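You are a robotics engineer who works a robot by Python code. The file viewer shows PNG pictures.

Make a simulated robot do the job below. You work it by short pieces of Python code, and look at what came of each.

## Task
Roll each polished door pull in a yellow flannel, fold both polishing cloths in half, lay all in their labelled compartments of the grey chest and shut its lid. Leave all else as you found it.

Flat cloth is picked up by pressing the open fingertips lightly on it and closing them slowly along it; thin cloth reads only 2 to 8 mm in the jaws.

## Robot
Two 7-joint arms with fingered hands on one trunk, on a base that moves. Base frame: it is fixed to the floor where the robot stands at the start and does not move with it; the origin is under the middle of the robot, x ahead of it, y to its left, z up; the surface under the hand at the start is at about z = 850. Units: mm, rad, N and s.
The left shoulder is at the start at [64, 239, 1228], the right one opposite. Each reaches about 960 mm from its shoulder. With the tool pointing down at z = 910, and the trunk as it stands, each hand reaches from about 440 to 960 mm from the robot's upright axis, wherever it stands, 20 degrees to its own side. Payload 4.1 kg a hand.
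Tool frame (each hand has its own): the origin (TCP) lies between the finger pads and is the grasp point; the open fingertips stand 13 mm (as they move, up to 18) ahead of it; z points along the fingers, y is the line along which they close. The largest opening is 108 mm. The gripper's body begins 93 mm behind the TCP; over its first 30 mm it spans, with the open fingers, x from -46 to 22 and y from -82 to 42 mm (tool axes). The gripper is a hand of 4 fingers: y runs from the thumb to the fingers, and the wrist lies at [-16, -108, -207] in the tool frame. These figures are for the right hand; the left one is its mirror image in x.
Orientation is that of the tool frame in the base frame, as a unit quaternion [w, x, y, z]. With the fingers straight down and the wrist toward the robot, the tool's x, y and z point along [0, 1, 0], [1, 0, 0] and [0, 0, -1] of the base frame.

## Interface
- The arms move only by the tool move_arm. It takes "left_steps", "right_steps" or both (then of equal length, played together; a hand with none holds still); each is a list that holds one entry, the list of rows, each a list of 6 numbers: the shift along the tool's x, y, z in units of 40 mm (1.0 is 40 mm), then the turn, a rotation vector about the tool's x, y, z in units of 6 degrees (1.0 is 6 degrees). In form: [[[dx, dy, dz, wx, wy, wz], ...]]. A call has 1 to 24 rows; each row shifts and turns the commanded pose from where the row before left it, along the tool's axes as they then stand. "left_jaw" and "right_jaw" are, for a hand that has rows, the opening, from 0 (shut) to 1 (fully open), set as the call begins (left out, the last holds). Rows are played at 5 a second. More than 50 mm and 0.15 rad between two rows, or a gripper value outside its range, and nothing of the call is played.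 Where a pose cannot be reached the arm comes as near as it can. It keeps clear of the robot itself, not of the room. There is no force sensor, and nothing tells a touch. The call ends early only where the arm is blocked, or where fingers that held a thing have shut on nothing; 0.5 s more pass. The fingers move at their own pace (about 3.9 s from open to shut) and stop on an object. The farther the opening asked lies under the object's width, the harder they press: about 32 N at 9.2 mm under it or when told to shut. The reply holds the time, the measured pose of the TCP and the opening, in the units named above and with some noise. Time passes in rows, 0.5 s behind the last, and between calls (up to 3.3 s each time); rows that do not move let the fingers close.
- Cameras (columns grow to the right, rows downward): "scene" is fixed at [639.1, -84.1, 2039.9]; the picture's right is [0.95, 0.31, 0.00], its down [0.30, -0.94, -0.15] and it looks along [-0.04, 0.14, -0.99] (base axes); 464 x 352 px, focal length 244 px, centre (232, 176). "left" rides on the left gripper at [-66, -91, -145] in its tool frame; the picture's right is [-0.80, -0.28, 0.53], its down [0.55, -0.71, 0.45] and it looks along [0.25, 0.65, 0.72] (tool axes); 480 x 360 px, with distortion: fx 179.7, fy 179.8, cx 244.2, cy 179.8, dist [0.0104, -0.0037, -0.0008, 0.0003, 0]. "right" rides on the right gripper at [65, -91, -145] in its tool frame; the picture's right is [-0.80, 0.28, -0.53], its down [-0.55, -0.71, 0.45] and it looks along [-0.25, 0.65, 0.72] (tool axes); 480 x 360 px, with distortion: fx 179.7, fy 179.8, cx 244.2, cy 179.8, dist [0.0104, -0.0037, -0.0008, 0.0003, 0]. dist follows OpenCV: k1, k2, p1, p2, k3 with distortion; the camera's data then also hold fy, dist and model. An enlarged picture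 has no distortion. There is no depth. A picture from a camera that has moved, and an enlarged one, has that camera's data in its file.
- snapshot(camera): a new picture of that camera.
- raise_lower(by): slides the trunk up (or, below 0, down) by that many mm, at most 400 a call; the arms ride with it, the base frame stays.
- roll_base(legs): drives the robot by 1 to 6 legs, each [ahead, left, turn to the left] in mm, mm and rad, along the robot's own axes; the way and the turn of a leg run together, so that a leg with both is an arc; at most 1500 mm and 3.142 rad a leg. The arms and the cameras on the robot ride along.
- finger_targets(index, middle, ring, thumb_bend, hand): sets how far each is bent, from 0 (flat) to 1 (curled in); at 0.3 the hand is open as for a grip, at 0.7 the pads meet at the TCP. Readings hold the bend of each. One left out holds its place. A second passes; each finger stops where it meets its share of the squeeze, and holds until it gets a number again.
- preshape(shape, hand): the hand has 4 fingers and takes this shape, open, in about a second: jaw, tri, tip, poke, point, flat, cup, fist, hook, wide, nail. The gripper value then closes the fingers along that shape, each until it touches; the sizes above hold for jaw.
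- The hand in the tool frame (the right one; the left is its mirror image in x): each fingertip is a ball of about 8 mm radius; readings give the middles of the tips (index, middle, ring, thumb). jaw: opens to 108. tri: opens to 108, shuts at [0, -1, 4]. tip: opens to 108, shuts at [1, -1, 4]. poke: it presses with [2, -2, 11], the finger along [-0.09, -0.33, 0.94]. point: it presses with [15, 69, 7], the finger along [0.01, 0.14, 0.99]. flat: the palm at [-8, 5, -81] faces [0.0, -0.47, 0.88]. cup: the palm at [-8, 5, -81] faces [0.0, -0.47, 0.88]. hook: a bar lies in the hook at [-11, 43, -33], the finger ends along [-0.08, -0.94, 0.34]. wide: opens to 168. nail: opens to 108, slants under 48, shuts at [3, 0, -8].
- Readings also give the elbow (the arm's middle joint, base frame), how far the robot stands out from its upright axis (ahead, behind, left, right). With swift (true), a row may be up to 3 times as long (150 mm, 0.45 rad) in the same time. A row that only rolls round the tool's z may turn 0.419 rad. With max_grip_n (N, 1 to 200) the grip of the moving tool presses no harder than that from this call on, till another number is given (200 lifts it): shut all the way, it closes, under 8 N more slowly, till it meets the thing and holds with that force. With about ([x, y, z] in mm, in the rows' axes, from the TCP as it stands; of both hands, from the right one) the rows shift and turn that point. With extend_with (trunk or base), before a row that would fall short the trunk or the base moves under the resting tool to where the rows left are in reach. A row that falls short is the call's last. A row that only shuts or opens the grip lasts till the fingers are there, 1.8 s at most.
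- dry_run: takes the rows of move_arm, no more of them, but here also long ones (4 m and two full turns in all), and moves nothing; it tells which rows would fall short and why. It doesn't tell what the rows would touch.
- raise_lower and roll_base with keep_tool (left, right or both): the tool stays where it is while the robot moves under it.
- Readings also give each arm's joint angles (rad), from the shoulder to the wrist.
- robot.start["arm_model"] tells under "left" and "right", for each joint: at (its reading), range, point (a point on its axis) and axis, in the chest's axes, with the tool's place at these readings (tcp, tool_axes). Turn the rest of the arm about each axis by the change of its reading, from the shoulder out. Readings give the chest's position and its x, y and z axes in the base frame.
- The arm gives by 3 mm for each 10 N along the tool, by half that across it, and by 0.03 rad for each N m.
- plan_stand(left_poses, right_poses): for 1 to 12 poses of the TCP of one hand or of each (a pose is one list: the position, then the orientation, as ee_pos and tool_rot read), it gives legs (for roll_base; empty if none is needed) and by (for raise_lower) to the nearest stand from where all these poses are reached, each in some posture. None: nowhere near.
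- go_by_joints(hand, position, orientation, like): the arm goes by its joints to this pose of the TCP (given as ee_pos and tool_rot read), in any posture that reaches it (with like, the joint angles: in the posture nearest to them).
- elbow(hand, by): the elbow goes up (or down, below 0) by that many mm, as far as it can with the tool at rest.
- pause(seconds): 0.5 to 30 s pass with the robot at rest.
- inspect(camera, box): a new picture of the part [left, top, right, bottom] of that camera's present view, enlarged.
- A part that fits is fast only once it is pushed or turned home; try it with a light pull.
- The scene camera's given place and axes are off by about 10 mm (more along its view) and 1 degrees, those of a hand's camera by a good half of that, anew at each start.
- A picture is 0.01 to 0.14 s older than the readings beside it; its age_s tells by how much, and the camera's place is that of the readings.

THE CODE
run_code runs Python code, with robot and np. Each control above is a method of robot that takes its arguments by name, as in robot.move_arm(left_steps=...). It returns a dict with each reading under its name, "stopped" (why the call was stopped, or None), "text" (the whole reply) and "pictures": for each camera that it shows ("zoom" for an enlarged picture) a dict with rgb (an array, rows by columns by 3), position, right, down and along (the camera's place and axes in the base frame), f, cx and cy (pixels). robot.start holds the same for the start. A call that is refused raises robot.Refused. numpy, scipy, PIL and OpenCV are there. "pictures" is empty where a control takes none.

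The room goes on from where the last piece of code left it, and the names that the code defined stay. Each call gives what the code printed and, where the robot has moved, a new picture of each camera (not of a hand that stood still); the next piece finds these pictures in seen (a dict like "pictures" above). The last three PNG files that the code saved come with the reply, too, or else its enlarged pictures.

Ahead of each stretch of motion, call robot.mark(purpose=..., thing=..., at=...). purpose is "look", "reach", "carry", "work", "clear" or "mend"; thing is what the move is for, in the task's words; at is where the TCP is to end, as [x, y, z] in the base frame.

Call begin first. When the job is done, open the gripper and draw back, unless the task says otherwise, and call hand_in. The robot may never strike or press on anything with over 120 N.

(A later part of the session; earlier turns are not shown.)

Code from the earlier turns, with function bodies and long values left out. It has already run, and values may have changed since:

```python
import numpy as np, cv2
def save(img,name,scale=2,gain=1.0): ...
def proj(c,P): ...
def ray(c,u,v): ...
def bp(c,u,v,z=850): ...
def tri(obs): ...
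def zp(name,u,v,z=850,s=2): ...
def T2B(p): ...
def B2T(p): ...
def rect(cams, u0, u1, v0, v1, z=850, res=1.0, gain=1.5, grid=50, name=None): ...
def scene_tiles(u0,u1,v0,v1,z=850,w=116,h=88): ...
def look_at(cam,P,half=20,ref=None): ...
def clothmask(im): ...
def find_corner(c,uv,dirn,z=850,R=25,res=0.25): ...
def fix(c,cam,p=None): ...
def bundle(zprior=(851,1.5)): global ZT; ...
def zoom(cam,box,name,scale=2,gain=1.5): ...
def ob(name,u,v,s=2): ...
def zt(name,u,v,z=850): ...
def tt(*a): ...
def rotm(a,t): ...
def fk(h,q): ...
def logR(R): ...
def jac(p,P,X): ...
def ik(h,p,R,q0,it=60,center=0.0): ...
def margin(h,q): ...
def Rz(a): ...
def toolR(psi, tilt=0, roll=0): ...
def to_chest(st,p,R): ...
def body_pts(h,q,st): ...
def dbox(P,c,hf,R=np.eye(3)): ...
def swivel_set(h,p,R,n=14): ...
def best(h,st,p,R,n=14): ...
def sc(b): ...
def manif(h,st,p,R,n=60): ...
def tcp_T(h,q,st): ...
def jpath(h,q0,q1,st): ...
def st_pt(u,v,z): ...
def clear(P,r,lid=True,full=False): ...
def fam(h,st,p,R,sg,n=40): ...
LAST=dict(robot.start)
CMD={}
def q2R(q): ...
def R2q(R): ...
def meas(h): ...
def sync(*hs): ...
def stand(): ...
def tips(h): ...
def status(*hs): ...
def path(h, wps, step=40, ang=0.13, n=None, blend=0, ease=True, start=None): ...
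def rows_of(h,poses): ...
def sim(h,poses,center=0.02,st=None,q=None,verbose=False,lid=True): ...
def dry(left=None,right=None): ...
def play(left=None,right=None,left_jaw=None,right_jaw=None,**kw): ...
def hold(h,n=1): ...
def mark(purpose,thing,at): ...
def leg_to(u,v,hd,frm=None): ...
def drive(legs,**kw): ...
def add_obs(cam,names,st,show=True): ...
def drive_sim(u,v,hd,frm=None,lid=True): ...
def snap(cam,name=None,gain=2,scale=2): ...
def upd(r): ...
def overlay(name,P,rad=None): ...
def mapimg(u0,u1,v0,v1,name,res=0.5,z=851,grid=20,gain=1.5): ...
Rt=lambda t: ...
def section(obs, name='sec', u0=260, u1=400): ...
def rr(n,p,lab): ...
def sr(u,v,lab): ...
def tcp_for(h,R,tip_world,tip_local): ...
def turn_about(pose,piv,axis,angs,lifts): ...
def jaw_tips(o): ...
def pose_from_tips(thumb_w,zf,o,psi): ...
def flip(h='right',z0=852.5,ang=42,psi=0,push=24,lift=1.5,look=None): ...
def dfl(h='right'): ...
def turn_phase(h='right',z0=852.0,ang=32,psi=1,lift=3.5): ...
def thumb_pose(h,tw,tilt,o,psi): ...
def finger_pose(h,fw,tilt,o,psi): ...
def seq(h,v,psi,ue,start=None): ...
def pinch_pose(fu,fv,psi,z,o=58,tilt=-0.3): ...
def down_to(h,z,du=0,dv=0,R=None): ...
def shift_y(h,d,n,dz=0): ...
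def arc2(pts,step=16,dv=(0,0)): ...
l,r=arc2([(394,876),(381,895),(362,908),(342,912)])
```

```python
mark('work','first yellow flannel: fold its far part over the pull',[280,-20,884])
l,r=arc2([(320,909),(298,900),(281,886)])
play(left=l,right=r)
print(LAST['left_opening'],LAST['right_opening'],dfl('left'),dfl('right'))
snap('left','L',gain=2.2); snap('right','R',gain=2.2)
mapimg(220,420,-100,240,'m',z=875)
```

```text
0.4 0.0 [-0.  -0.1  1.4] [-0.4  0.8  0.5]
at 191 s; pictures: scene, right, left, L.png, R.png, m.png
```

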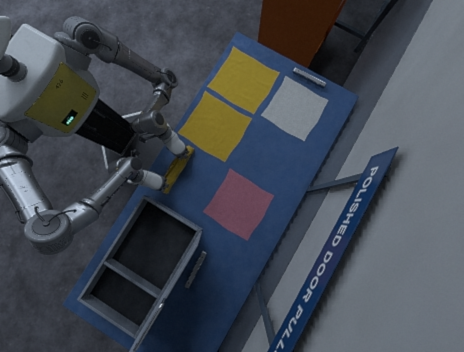

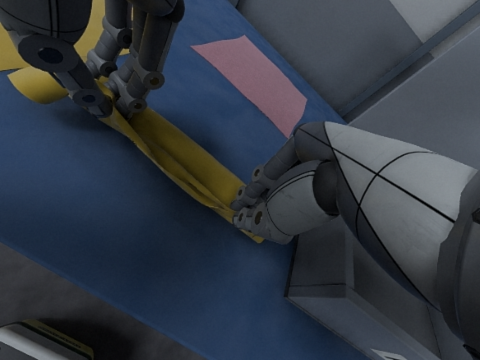

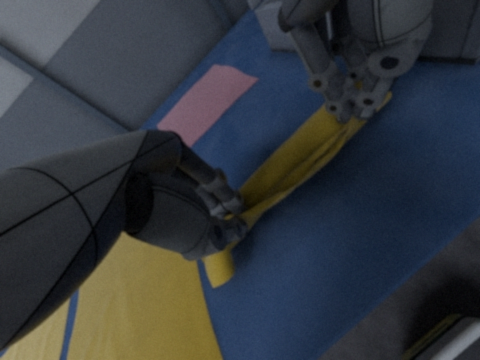

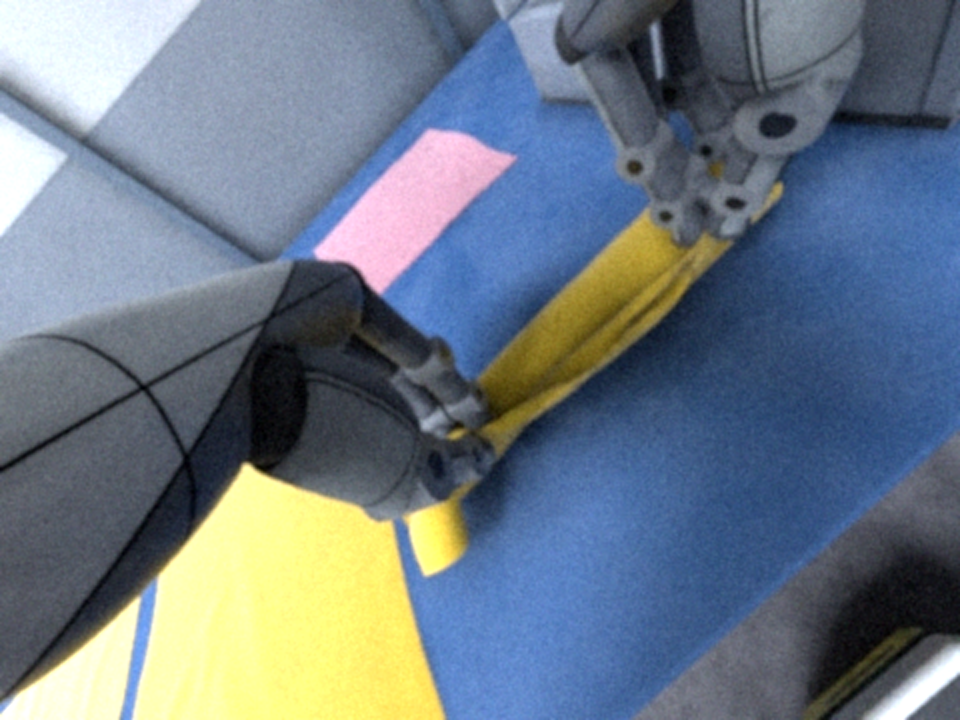

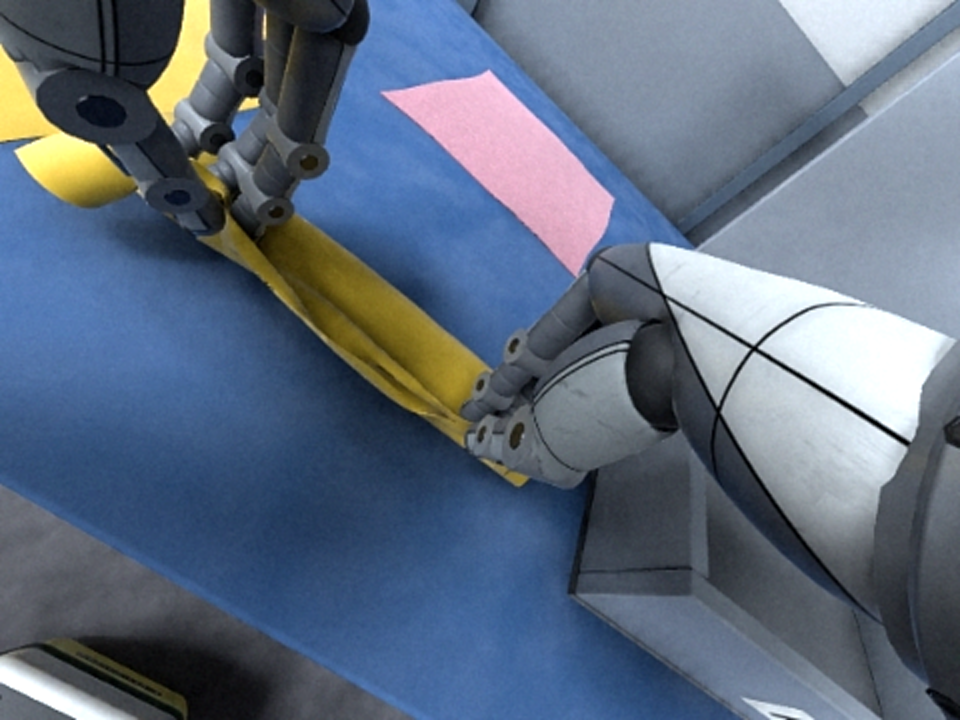

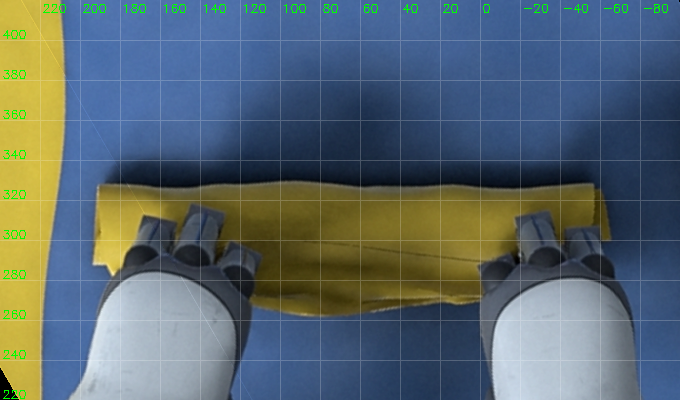

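```python
mark('clear','first yellow flannel: let go and brush its end flat',[215,-25,900])
def rel_brush(h,dz_end=864,back=(16,34,52,66)):
    p,R=CMD[h]
    a=shift_y(h,-back[0],5)
    q=a[-1][0]
    wp=[(q+[-(back[1]-back[0]),0,0]+[0,0,872-q[2]],None),(q+[-(back[2]-back[0]),0,0]+[0,0,dz_end-q[2]],None),(q+[-(back[3]-back[0]),0,0]+[0,0,dz_end+2-q[2]],None),(q+[-(back[3]-back[0])-8,0,0]+[0,0,905-q[2]],None)]
    return a+path(h,wp,n=8,start=a[-1],blend=0.3,ease=False)
l=rel_brush('left'); r=rel_brush('right')
print([p.round().tolist() for p,_ in r])
sim('left',l,center=0); sim('right',r,center=0)
```

```text
[[278.0, -21.0, 886.0], [275.0, -21.0, 886.0], [271.0, -22.0, 886.0], [268.0, -22.0, 886.0], [265.0, -23.0, 886.0], [256.0, -23.0, 879.0], [246.0, -23.0, 872.0], [235.0, -23.0, 867.0], [224.0, -23.0, 866.0], [216.0, -23.0, 871.0], [212.0, -23.0, 881.0], [210.0, -23.0, 893.0], [207.0, -23.0, 905.0]]
left sim rows 13 err 0.001 min clear 86.0 min margin 0.05 q end [ 0.33  0.36 -0.86  2.46  0.03 -1.9   0.81]
right sim rows 13 err 0.001 min clear 111.0 min margin 0.17 q end [ 1.72  0.7  -1.92  2.34 -2.44  1.27 -0.99]
at 191 s; pictures: none, as the robot has not moved
```

```python
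play(left=l,right=r,left_jaw=0.3,right_jaw=0.3)
status()
snap('left','L',gain=2.0); snap('right','R',gain=2.0)
mapimg(180,400,-100,240,'m',z=865)
```

```text
t 194.9 stand [-2.2810e+02  6.7900e+01 -3.0000e-01  1.2272e+03] stopped: None
left [207.6 139.3 904.8] cmd-meas [-0.  -0.6  0.2] [-0. -0.  0.] open 31.7 [0.58, 0.58, 0.58, 0.59] q [ 0.33  0.34 -0.87  2.47  0.02 -1.91  0.8 ] elbow [-12. 405. 886.] clear 116
right [207.  -22.6 904.7] cmd-meas [0.1 0.  0.3] [-0.   0.2  0. ] open 33.8 [0.58, 0.58, 0.58, 0.57] q [ 1.72  0.71 -1.92  2.36 -2.45  1.28 -0.98] elbow [ 218. -272. 1332.] clear 160
at 195 s; pictures: scene, right, left, L.png, R.png, m.png
```

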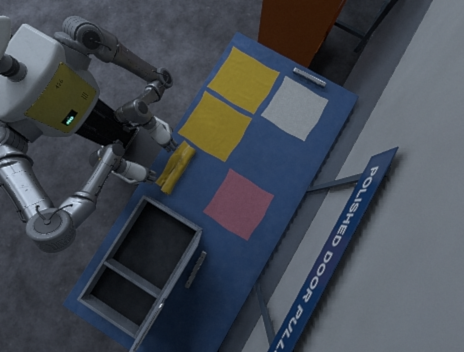

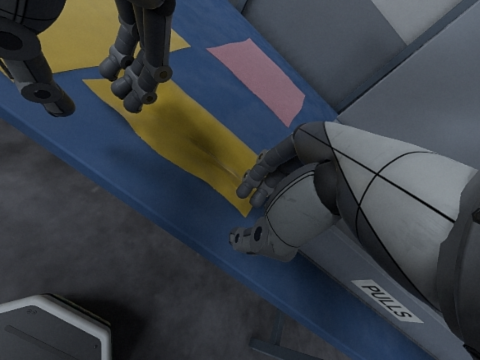

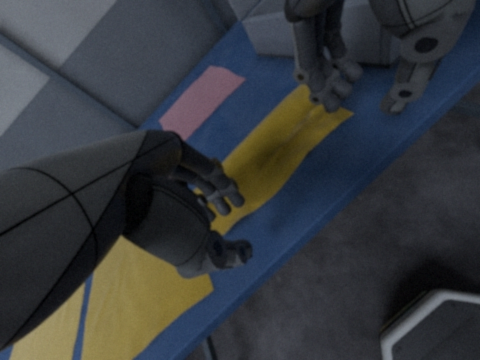

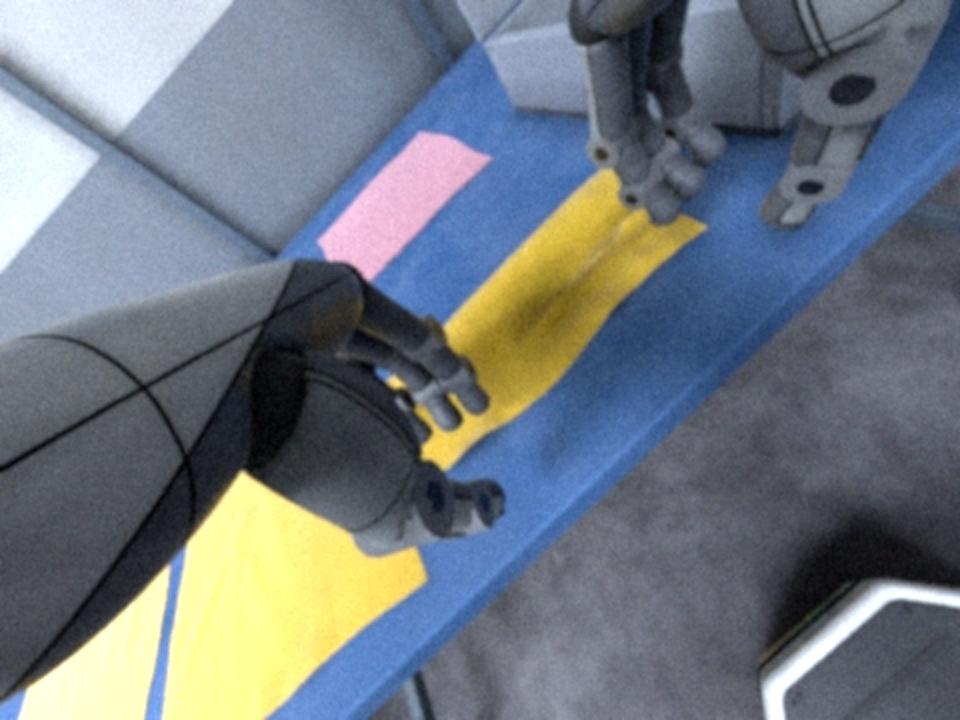

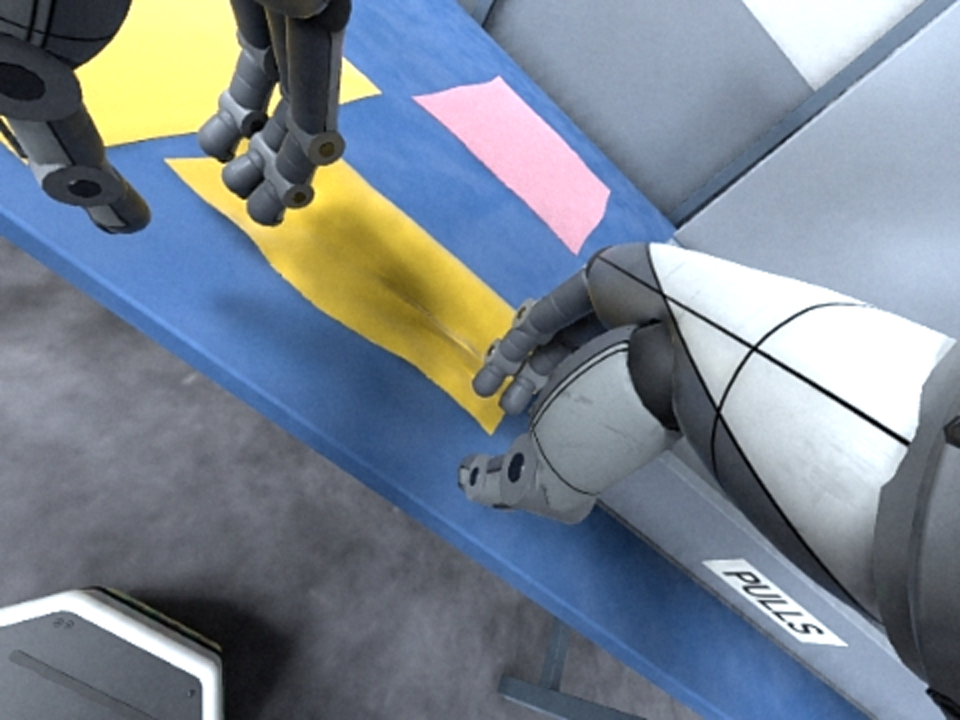

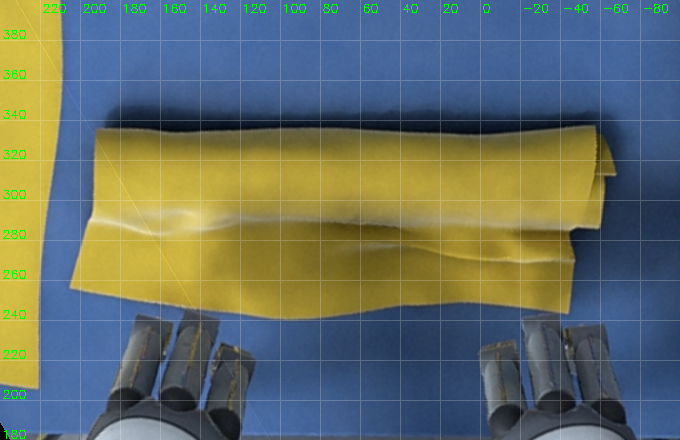

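```python
def hand_pts(h,pose):
    p,R=pose; sx=1 if h=='right' else -1
    L=[([65*sx,-91,-145],22),([-16*sx,-108,-207],45),([-12*sx,-70,-160],42),([-12*sx,-20,-105],45),([-10*sx,30,-65],38),([-10*sx,25,-15],30),([-5*sx,-35,-30],15)]
    return np.array([p+R@a for a,_ in L]),np.array([b for _,b in L])
def gap(l,r):
    n=max(len(l),len(r)); l=list(l)+[l[-1]]*(n-len(l)); r=list(r)+[r[-1]]*(n-len(r)); g=[]
    for a,b in zip(l,r):
        A,ra=hand_pts('left',a); B,rb=hand_pts('right',b)
        g.append((np.linalg.norm(A[:,None]-B[None],axis=2)-ra[:,None]-rb[None]).min())
    return np.round(g)
G=np.array([310,68,870.]); RG=toolR(0,0)
r=path('right',[(np.array([250,5,912.]),None),(G+[0,0,40],RG),(G,RG)],step=22,blend=0.6)
l=path('left',[(np.array([290,240,935.]),toolR(-28,0)),(np.array([400,305,935.]),toolR(-46,0))],step=36,blend=0.6)
print(gap(l,r),len(l),len(r)); sim('left',l,center=0); sim('right',r,center=0)
mark('reach','first roll (pull in yellow flannel)',G)
play(left=l,right=r,right_jaw=0.56)
status()
snap('left','L',gain=1.8)
```

```text
[ 33.  53.  74.  90. 102. 113. 124. 148. 168. 171.] 9 10
left sim rows 9 err 0.0 min clear 114.0 min margin 0.05 q end [ 0.53  0.73 -0.32  1.96  1.02 -1.43 -0.04]
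right sim rows 10 err 0.001 min clear 142.0 min margin 0.2 q end [ 1.69  0.48 -1.87  1.85 -2.27  1.15 -1.12]
t 198.1 stand [-2.2680e+02  6.9300e+01 -3.0000e-01  1.2271e+03] stopped: None
left [400.4 305.1 934.6] cmd-meas [-0.4 -0.1  0.4] [-0.  -0.2 -0. ] open 31.7 [0.58, 0.58, 0.58, 0.59] q [ 0.53  0.74 -0.33  1.98  1.02 -1.43 -0.03] elbow [  56.  535. 1000.] clear 121
right [309.9  68.  869.3] cmd-meas [ 0.1 -0.   0.7] [ 0.3  0.  -0.1] open 59.8 [0.48, 0.48, 0.48, 0.48] q [ 1.7   0.48 -1.88  1.87 -2.28  1.16 -1.12] elbow [ 238. -194. 1301.] clear 145
at 198 s; pictures: scene, right, left, L.png
```

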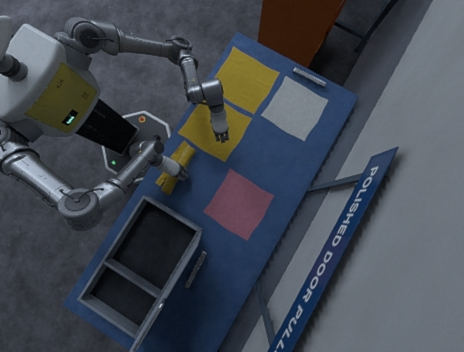

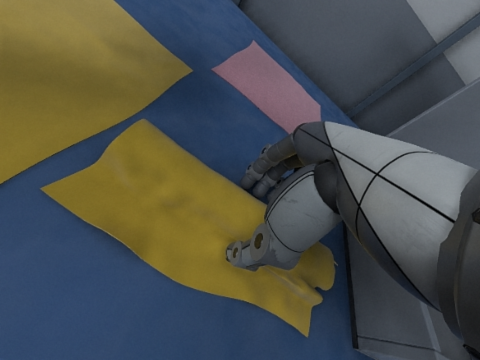

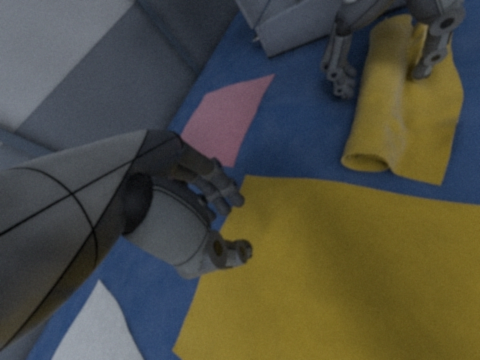

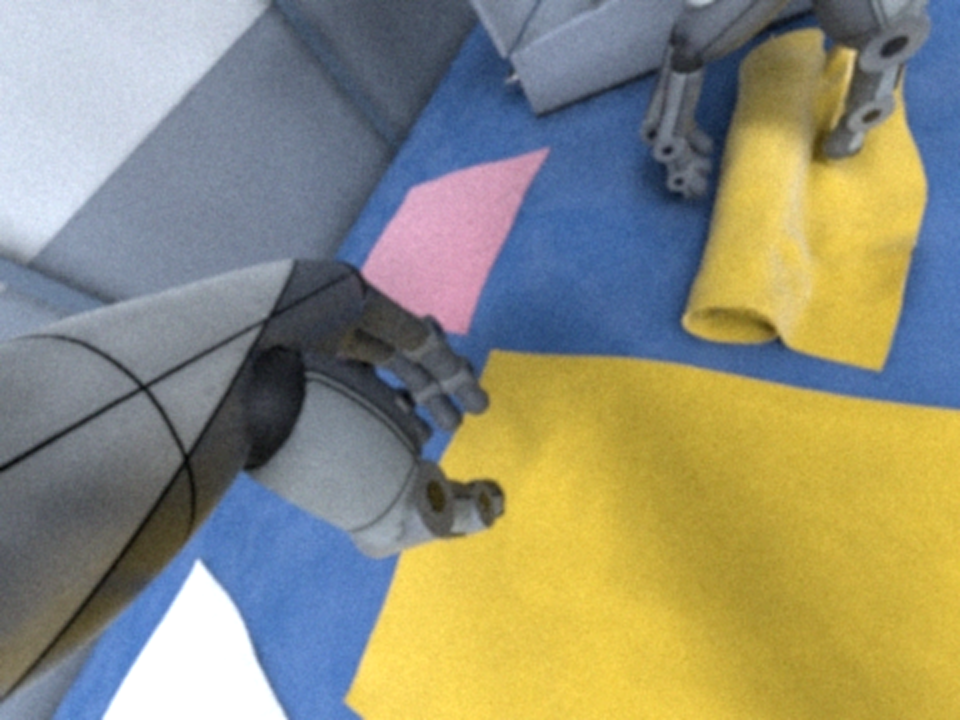

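```python
mark('work','first roll: tuck the tail under',[335,68,912])
play(right=hold('right',8),right_jaw=0.15,max_grip_n=20)
print(LAST['right_opening'],dfl('right'),tips('right').round(1).tolist())
snap('left','L0',gain=1.8)
```

```text
20.2 [ 0.   0.1 -0.1] [[327.9, 77.0, 864.6], [328.1, 58.7, 865.6], [327.1, 41.0, 868.8], [288.2, 66.8, 866.5]]
at 201 s; pictures: scene, right, L0.png
```

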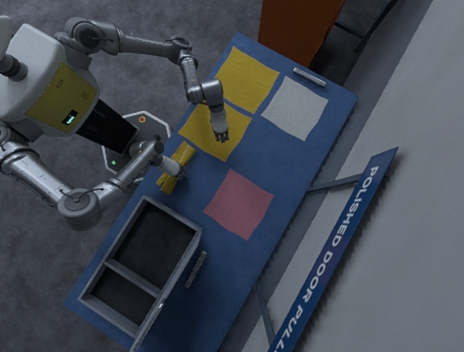

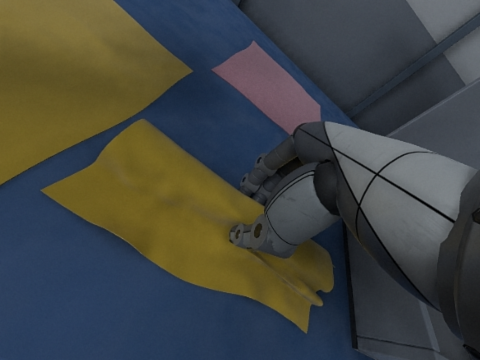

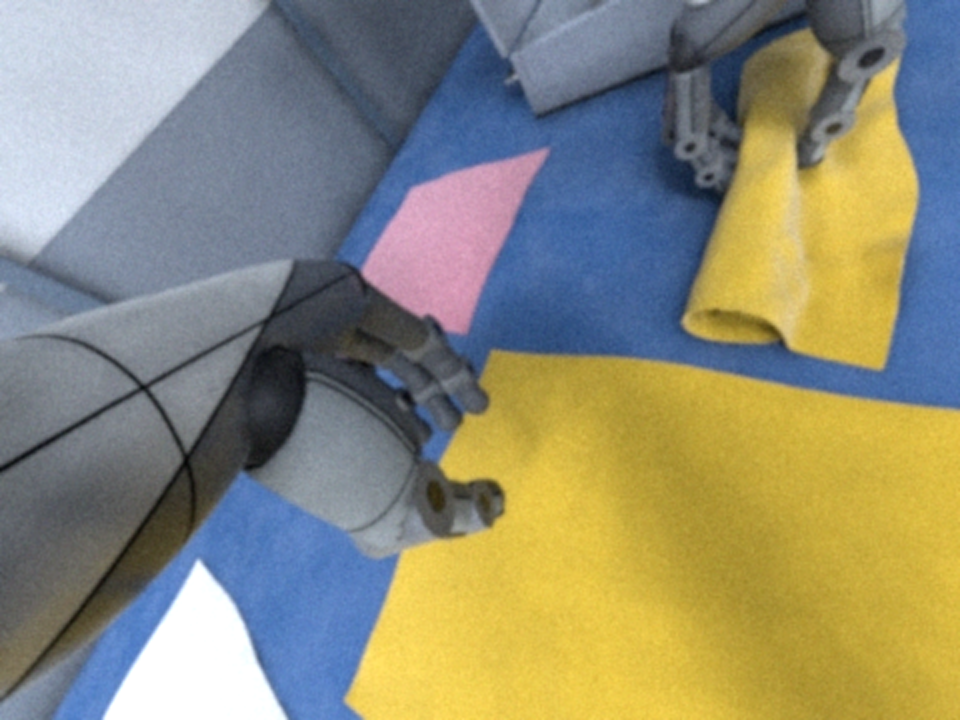

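```python
r=path('right',[(np.array([312,68,890.]),None),(np.array([328,68,916.]),None)],step=12,blend=0.5)
play(right=r)
print(LAST['right_opening'],dfl('right'))
snap('left','L',gain=1.8)
zoom('left',[320,0,480,160],'Lz')
```

```text
19.9 [-0.2  0.1  0. ]
at 207 s; pictures: scene, right, L.png, Lz.png
```

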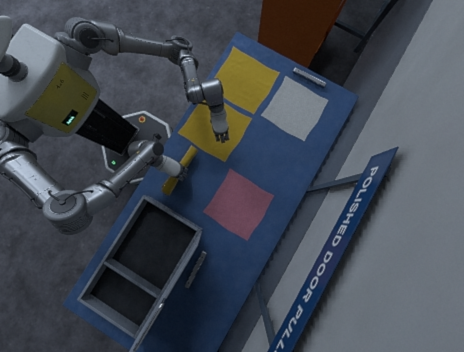

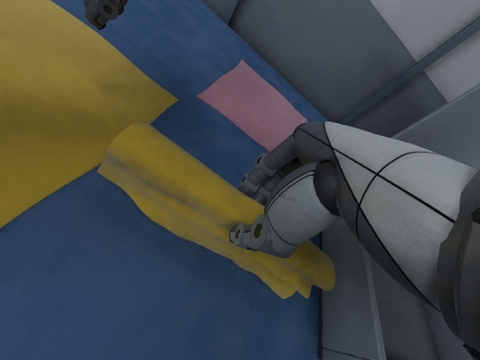

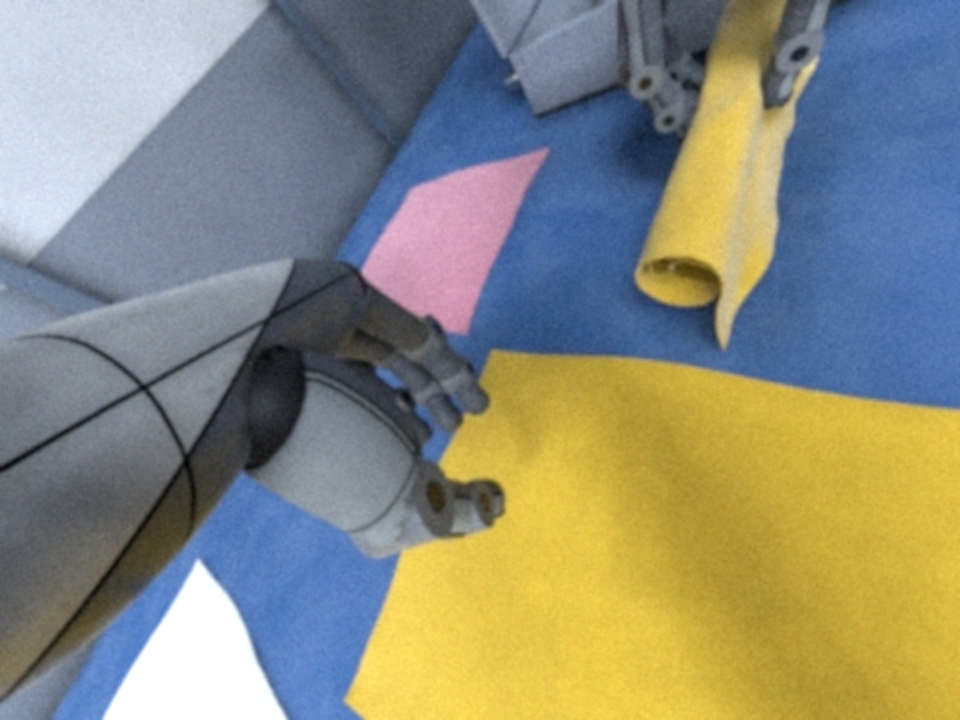

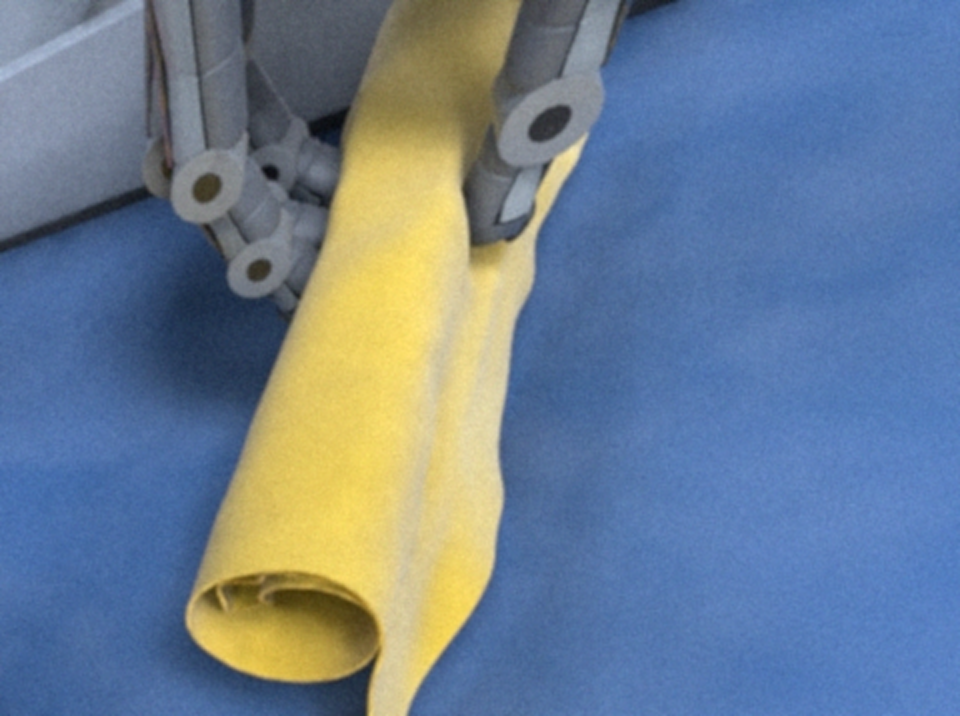

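```python
mark('work','first roll: tuck the tail under',[256,68,871])
r=path('right',[(np.array([318,68,903.]),toolR(0,-8)),(np.array([296,68,893.]),toolR(0,-10)),(np.array([280,68,886.]),toolR(0,-8))],step=12,blend=0.4)
play(right=r)
print(LAST['right_opening'],dfl('right'))
snap('left','L',gain=1.8)
zoom('left',[330,40,480,200],'Lz')
```

```text
19.9 [-0.1 -0.3 -0.9]
at 209 s; pictures: scene, right, L.png, Lz.png
```

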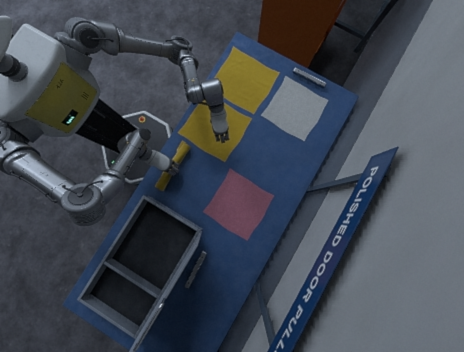

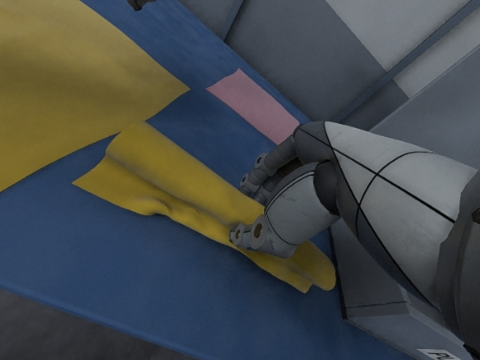

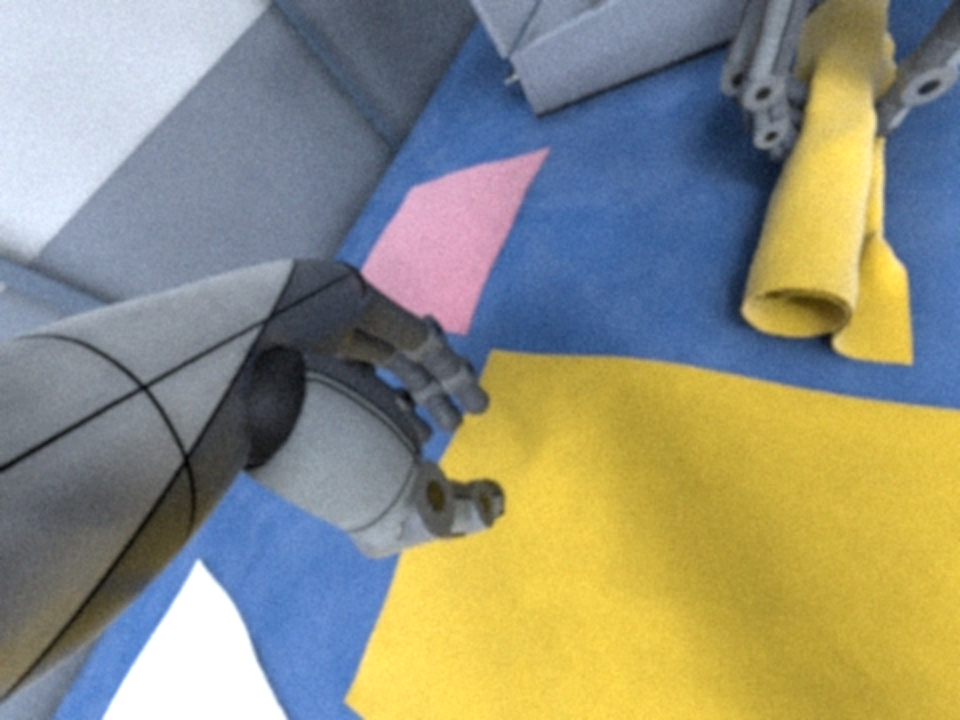

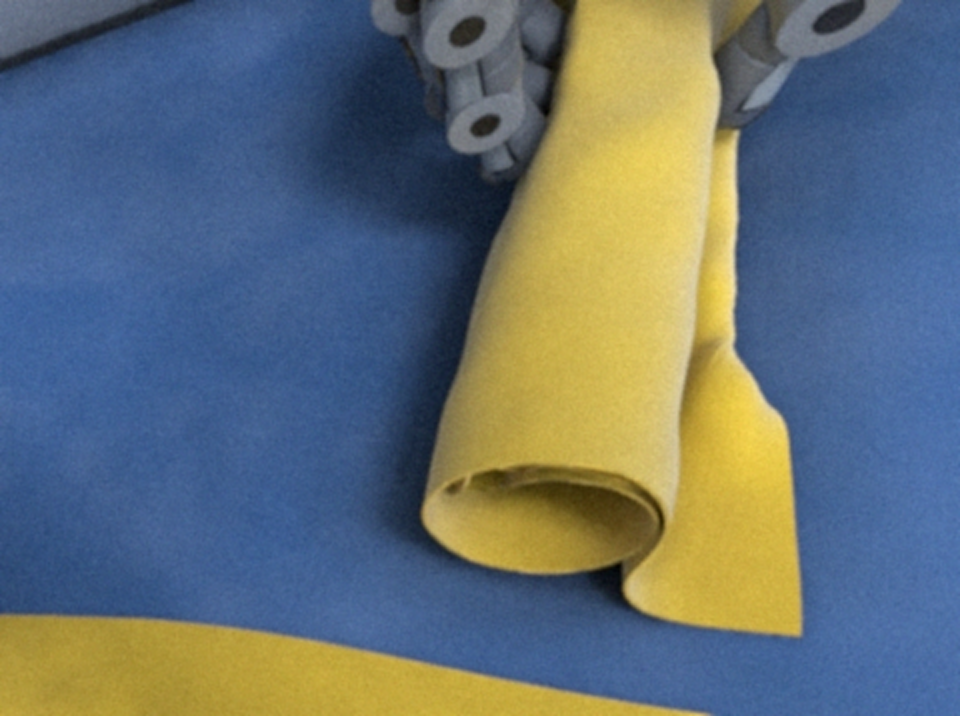

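```python
snap('right','R',gain=2.0)
zoom('right',[50,100,350,325],'Rz',gain=2)
mapimg(180,380,-100,240,'m',z=865)
print(zt('Lz',800/2,634/2,851),zt('Lz',785/2,420/2,851),zt('Lz',640/2,608/2,851))
status('right')
```

```text
[322.9 100.1 851. ] [330.5  52.5 851. ] [346.   90.1 851. ]
t 208.6 stand [-2.2670e+02  6.9400e+01 -3.0000e-01  1.2271e+03] stopped: None
right [279.9  67.7 885.1] cmd-meas [0.1 0.3 0.9] [-0.1  0.1 -0. ] open 19.9 [0.62, 0.62, 0.64, 0.61] q [ 1.71  0.44 -1.87  2.04 -2.43  1.37 -0.91] elbow [ 239. -176. 1302.] clear 148
at 209 s; pictures: R.png, Rz.png, m.png
```

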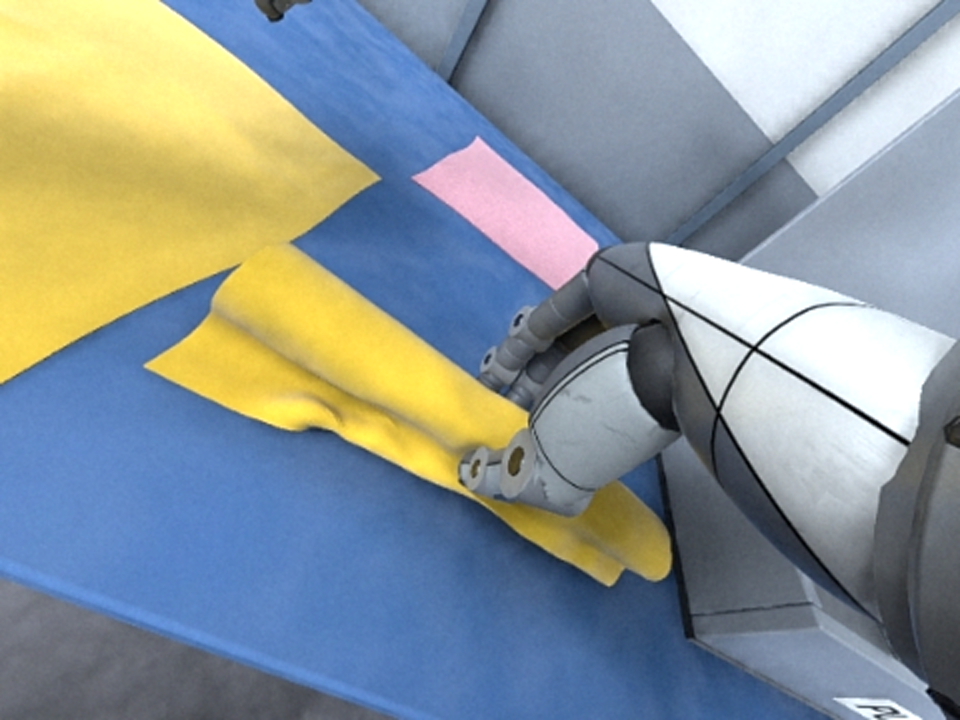

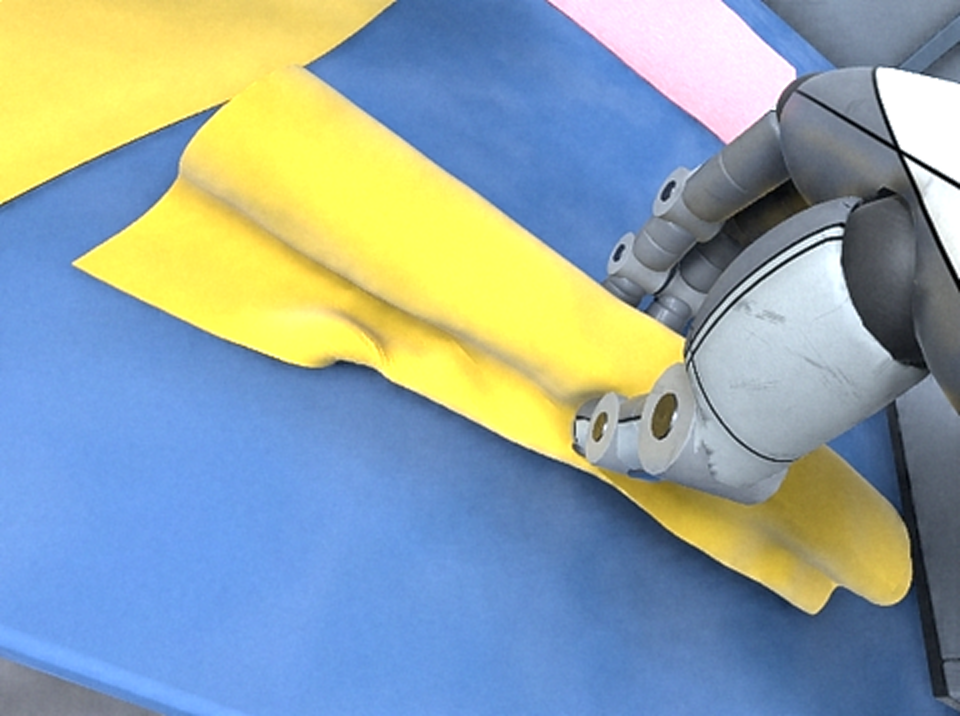

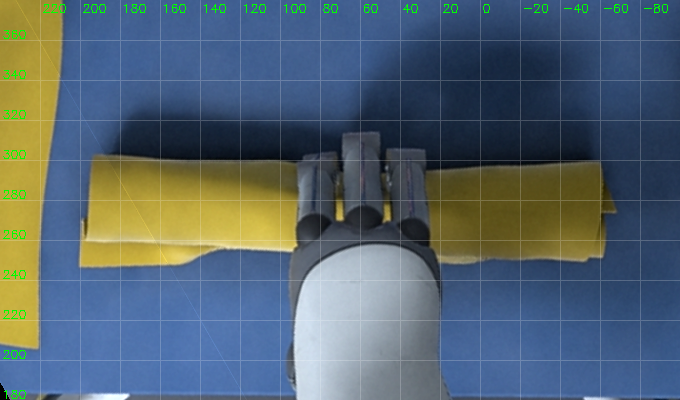

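```python
mark('mend','first roll: left corner of the tail',[256,68,895])
r=path('right',[(np.array([272,68,900.]),toolR(0,-14)),(np.array([260,68,899.]),toolR(0,-14))],step=9,blend=0.4)
sim('right',r,center=0)
play(right=r)
print(LAST['right_opening'],dfl('right'))
snap('right','R',gain=1.6)
zoom('left',[330,40,480,200],'Lz')
```

```text
right sim rows 5 err 0.0 min clear 146.0 min margin 0.37 q end [ 1.72  0.38 -1.87  2.13 -2.49  1.54 -0.81]
19.9 [-0.   0.1 -0.4]
at 210 s; pictures: scene, right, R.png, Lz.png
```

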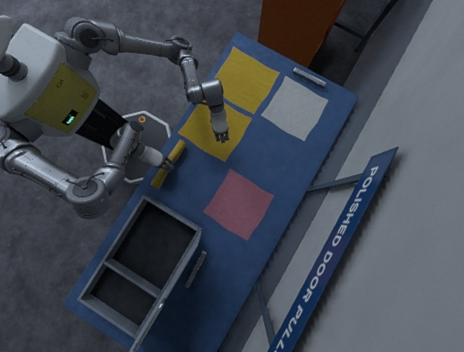

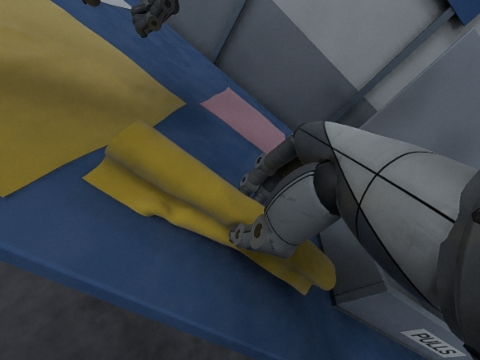

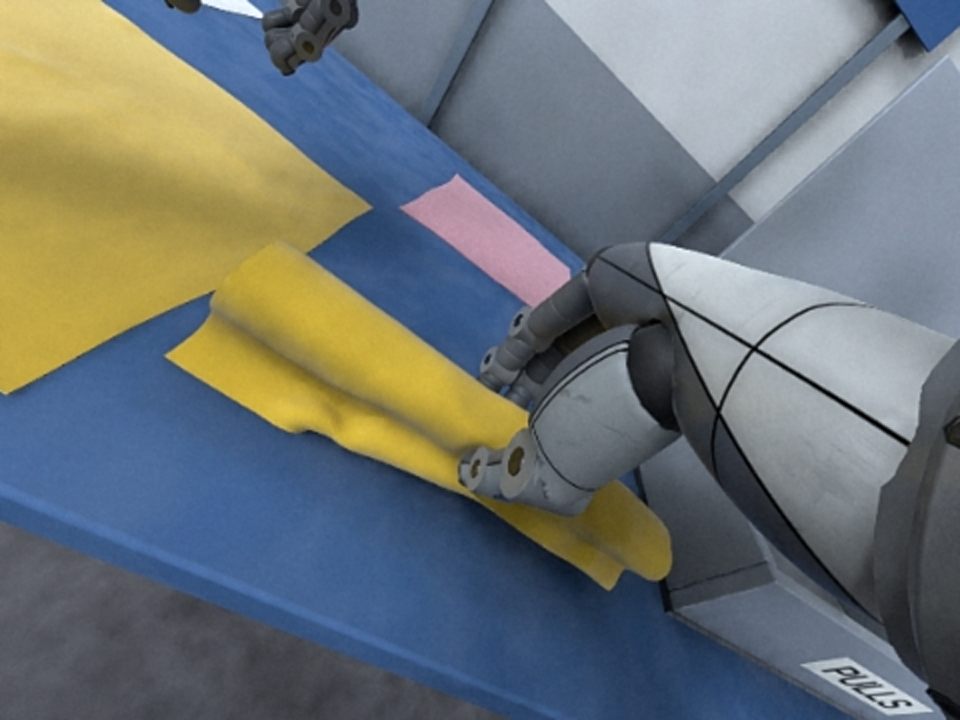

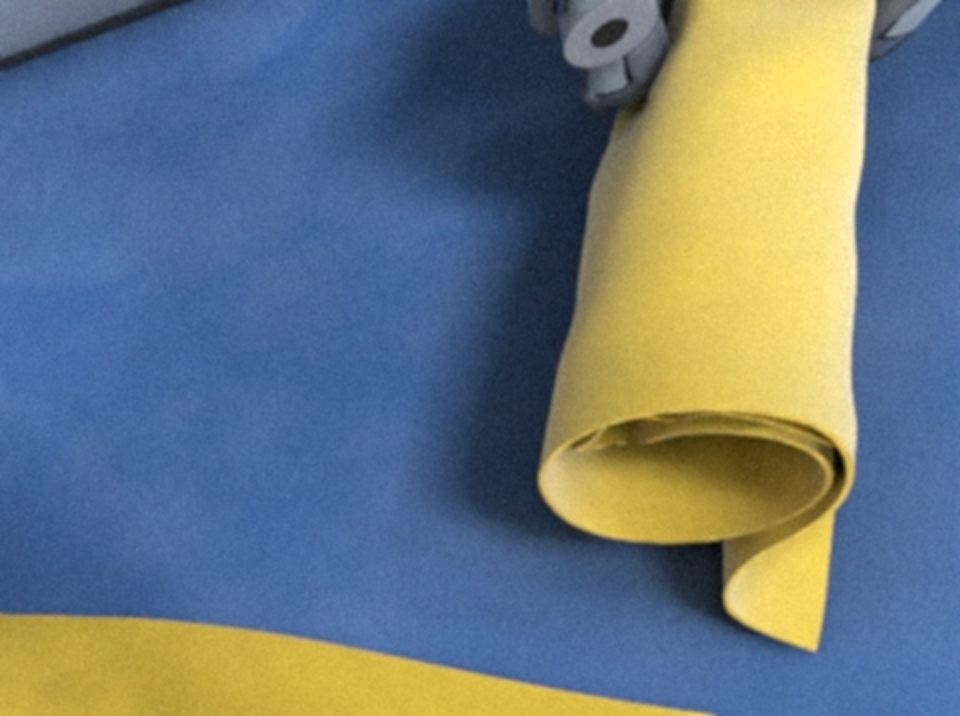

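```python
mark('work','first roll: set it on its tail',[230,68,872])
r=path('right',[(np.array([255,68,905.]),toolR(0,-13)),(np.array([241,68,893.]),toolR(0,-9)),(np.array([232,68,879.]),toolR(0,-3)),(np.array([230,68,872.]),toolR(0,0))],step=9,blend=0.4)
sim('right',r,center=0)
play(right=r)
print(LAST['right_opening'],dfl('right'))
snap('right','R',gain=1.6)
zoom('left',[360,60,480,200],'Lz')
```

```text
right sim rows 7 err 0.001 min clear 146.0 min margin 0.38 q end [ 1.69  0.43 -1.85  2.07 -2.32  1.34 -0.92]
19.9 [0.6 0.2 0. ]
at 212 s; pictures: scene, right, R.png, Lz.png
```

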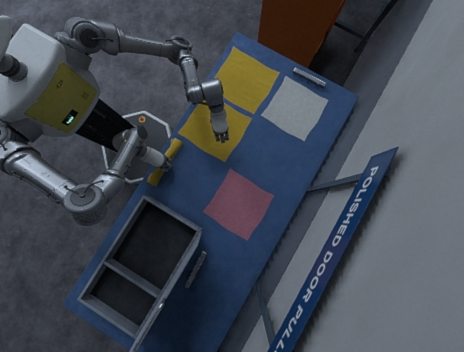

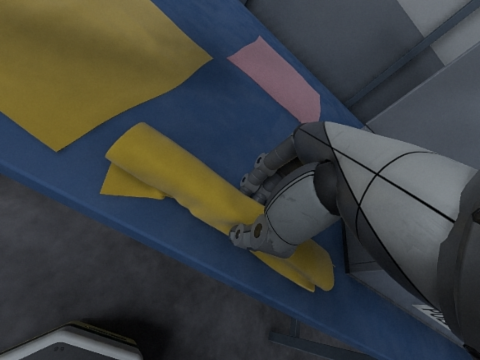

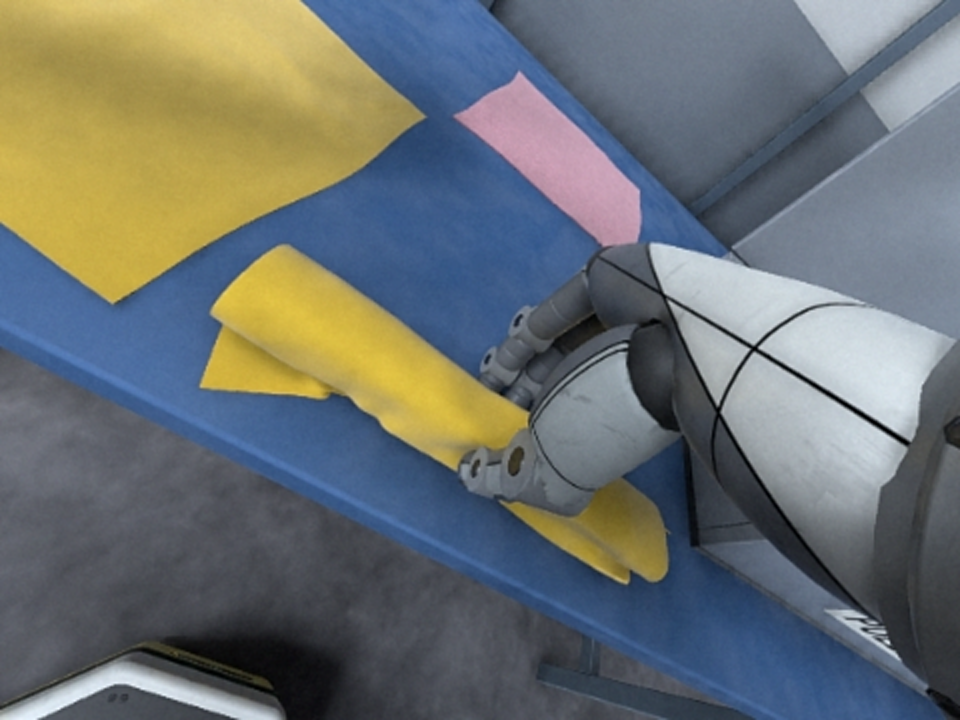

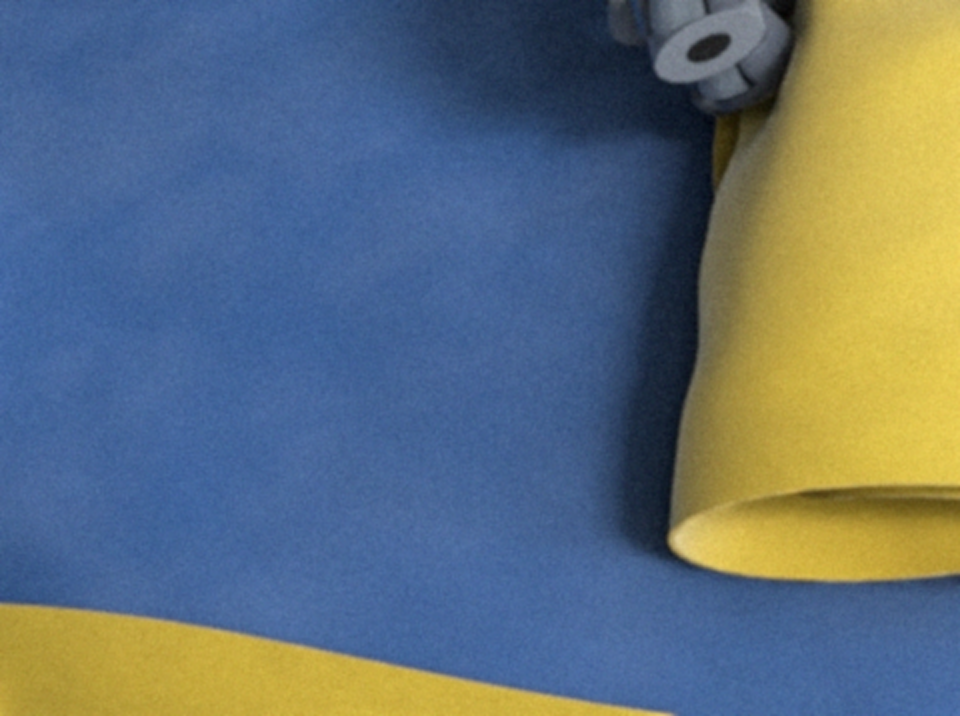

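```python
mark('clear','first roll',[238,68,975])
p=CMD['right'][0]
r=[(p+[0,0,-1],CMD['right'][1])]*4+path('right',[(p+[0,0,25],None),(np.array([238,68,975.]),None)],step=30,start=(p+[0,0,-1],CMD['right'][1]))
play(right=r,right_jaw=0.48)
status()
mapimg(160,340,-100,240,'m',z=865)
print({k:v for k,v in LAST.items() if k not in('pictures','text')})
```

```text
t 214.4 stand [-2.2690e+02  6.9400e+01 -3.0000e-01  1.2275e+03] stopped: None
left [400.5 305.1 934.5] cmd-meas [-0.5 -0.1  0.5] [ 0.1 -0.2 -0. ] open 31.7 [0.58, 0.58, 0.58, 0.59] q [ 0.53  0.74 -0.33  1.98  1.02 -1.43 -0.03] elbow [  56.  535. 1000.] clear 121
right [238.5  67.9 974.8] cmd-meas [-0.5  0.1  0.2] [-0.   0.2  0. ] open 49.4 [0.51, 0.51, 0.51, 0.51] q [ 1.87  0.57 -1.74  2.14 -2.1   1.32 -1.04] elbow [ 220. -204. 1376.] clear 248
{'stopped': None, 't': 214.4, 'left_ee_pos': [458.5, 208.0, 934.5], 'left_tool_rot': [0.0, 0.963, 0.268, -0.002], 'left_opening': 31.7, 'left_shape': 'jaw', 'left_bend': [0.58, 0.58, 0.58, 0.59], 'left_fingertips': [[-8.8, 24.1, 3.8], [9.5, 24.1, 4.3], [28.0, 24.5, 1.0], [2.8, -24.8, 3.4]], 'left_joint angles': [0.532, 0.735, -0.33, 1.977, 1.023, -1.431, -0.028], 'left_elbow': [174.0, 509.0, 1000.0], 'right_ee_pos': [247.6, 12.9, 974.8], 'right_tool_rot': [0.001, 0.782, 0.623, 0.001], 'right_opening': 49.4, 'right_shape': 'jaw', 'right_bend': [0.51, 0.51, 0.51, 0.51], 'right_fingertips': [[8.7, 33.9, 4.9], [-9.5, 34.0, 3.5], [-28.3, 33.8, 1.3], [-3.6, -35.1, 3.2]], 'right_joint angles': [1.866, 0.572, -1.737, 2.143, -2.103, 1.323, -1.042], 'right_elbow': [169.0, -248.0, 1376.0], 'trunk travel left (down, up)': [-734.0, 206.0], 'robot x, y, heading': [-210.1, 119.0, -0.231], 'stands out': [700.0, 290.0, 550.0, 350.0], 'chest position': [-205.7, 118.3, 1227.5], 'chest axes':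 [[0.9736, -0.2284, -0.0042], [0.2284, 0.9736, -0.0012], [0.0043, 0.0002, 1.0]], 'arm_model': {'left': {'at': [-0.281, 0.90426, 0.86394, 1.93208, 1.21143, -1.57621, -0.22235], 'range': [[-1.15192, 2.96706], [-0.40143, 2.56563], [-2.56563, 2.56563], [0.03491, 2.51327], [-2.86234, 2.86234], [-2.00713, 2.00713], [-3.00197, 3.00197]], 'point': [[66.6, 163.6, 0.8], [60.6, 237.0, 1.7], [34.5, 326.2, -65.7], [-2.8, 551.3, -210.0], [80.7, 603.2, -160.0], [243.2, 715.9, -35.5], [276.4, 715.9, -79.3]], 'axis': [[0.0008, -0.9548, -0.2971], [0.9615, 0.0824, -0.2621], [0.2265, -0.7774, 0.5868], [0.6303, -0.3423, -0.6969], [-0.7747, -0.2188, -0.5932], [0.1743, -0.9758, 0.1322], [-0.6035, 0.0002, 0.7973]], 'slides': [False, False, False, False, False, False, False], 'tcp': [351.9, 699.7, -242.2], 'tool_axes': [[0.0015, 1.0, 0.0008], [1.0, -0.0015, 0.0022], [0.0022, 0.0008, -1.0]]}, 'right': {'at': [1.2692, 0.82449, -1.02137, 2.04587, -2.23821, 1.62909, -1.77116], 'range': [[-1.15192, 2.96706], [-0.40143, 2.56563], [-2.56563, 2.56563], [0.03491, 2.51327], [-2.86234, 2.86234], [-2.00713, 2.00713], [-3.00197, 3.00197]], 'point': [[66.6, -167.7, 0.2], [87.3, -236.8, 14.8], [182.3, -300.5, 3.7], [421.6, -423.3, -17.7], [465.8, -323.8, -0.5], [442.4, -91.2, -1.4], [475.7, -91.1, -45.1]], 'axis': [[-0.0008, -0.9558, 0.2939], [-0.2944, -0.2807, -0.9135], [0.8268, -0.5542, -0.0962], [0.0008, -0.1699, 0.9855], [0.1221, 0.9781, 0.1685], [-0.78, 0.1995, -0.5931], [0.6056, 0.002, -0.7958]], 'slides': [False, False, False, False, False, False, False], 'tcp': [551.6, -74.5, -207.8], 'tool_axes': [[-0.0008, 1.0, 0.0019], [1.0, 0.0008, 0.0047], [0.0047, 0.0019, -1.0]]}}, "right joints allow a turn about the tool's z of": [4.887, -2.793], "left joints allow a turn about the tool's z of": [3.316, -1.396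], 'stopped in row 3 (left hand)': 'the held thing left the tool; the commanded pose is now the measured one'}
at 214 s; pictures: scene, right, m.png
```

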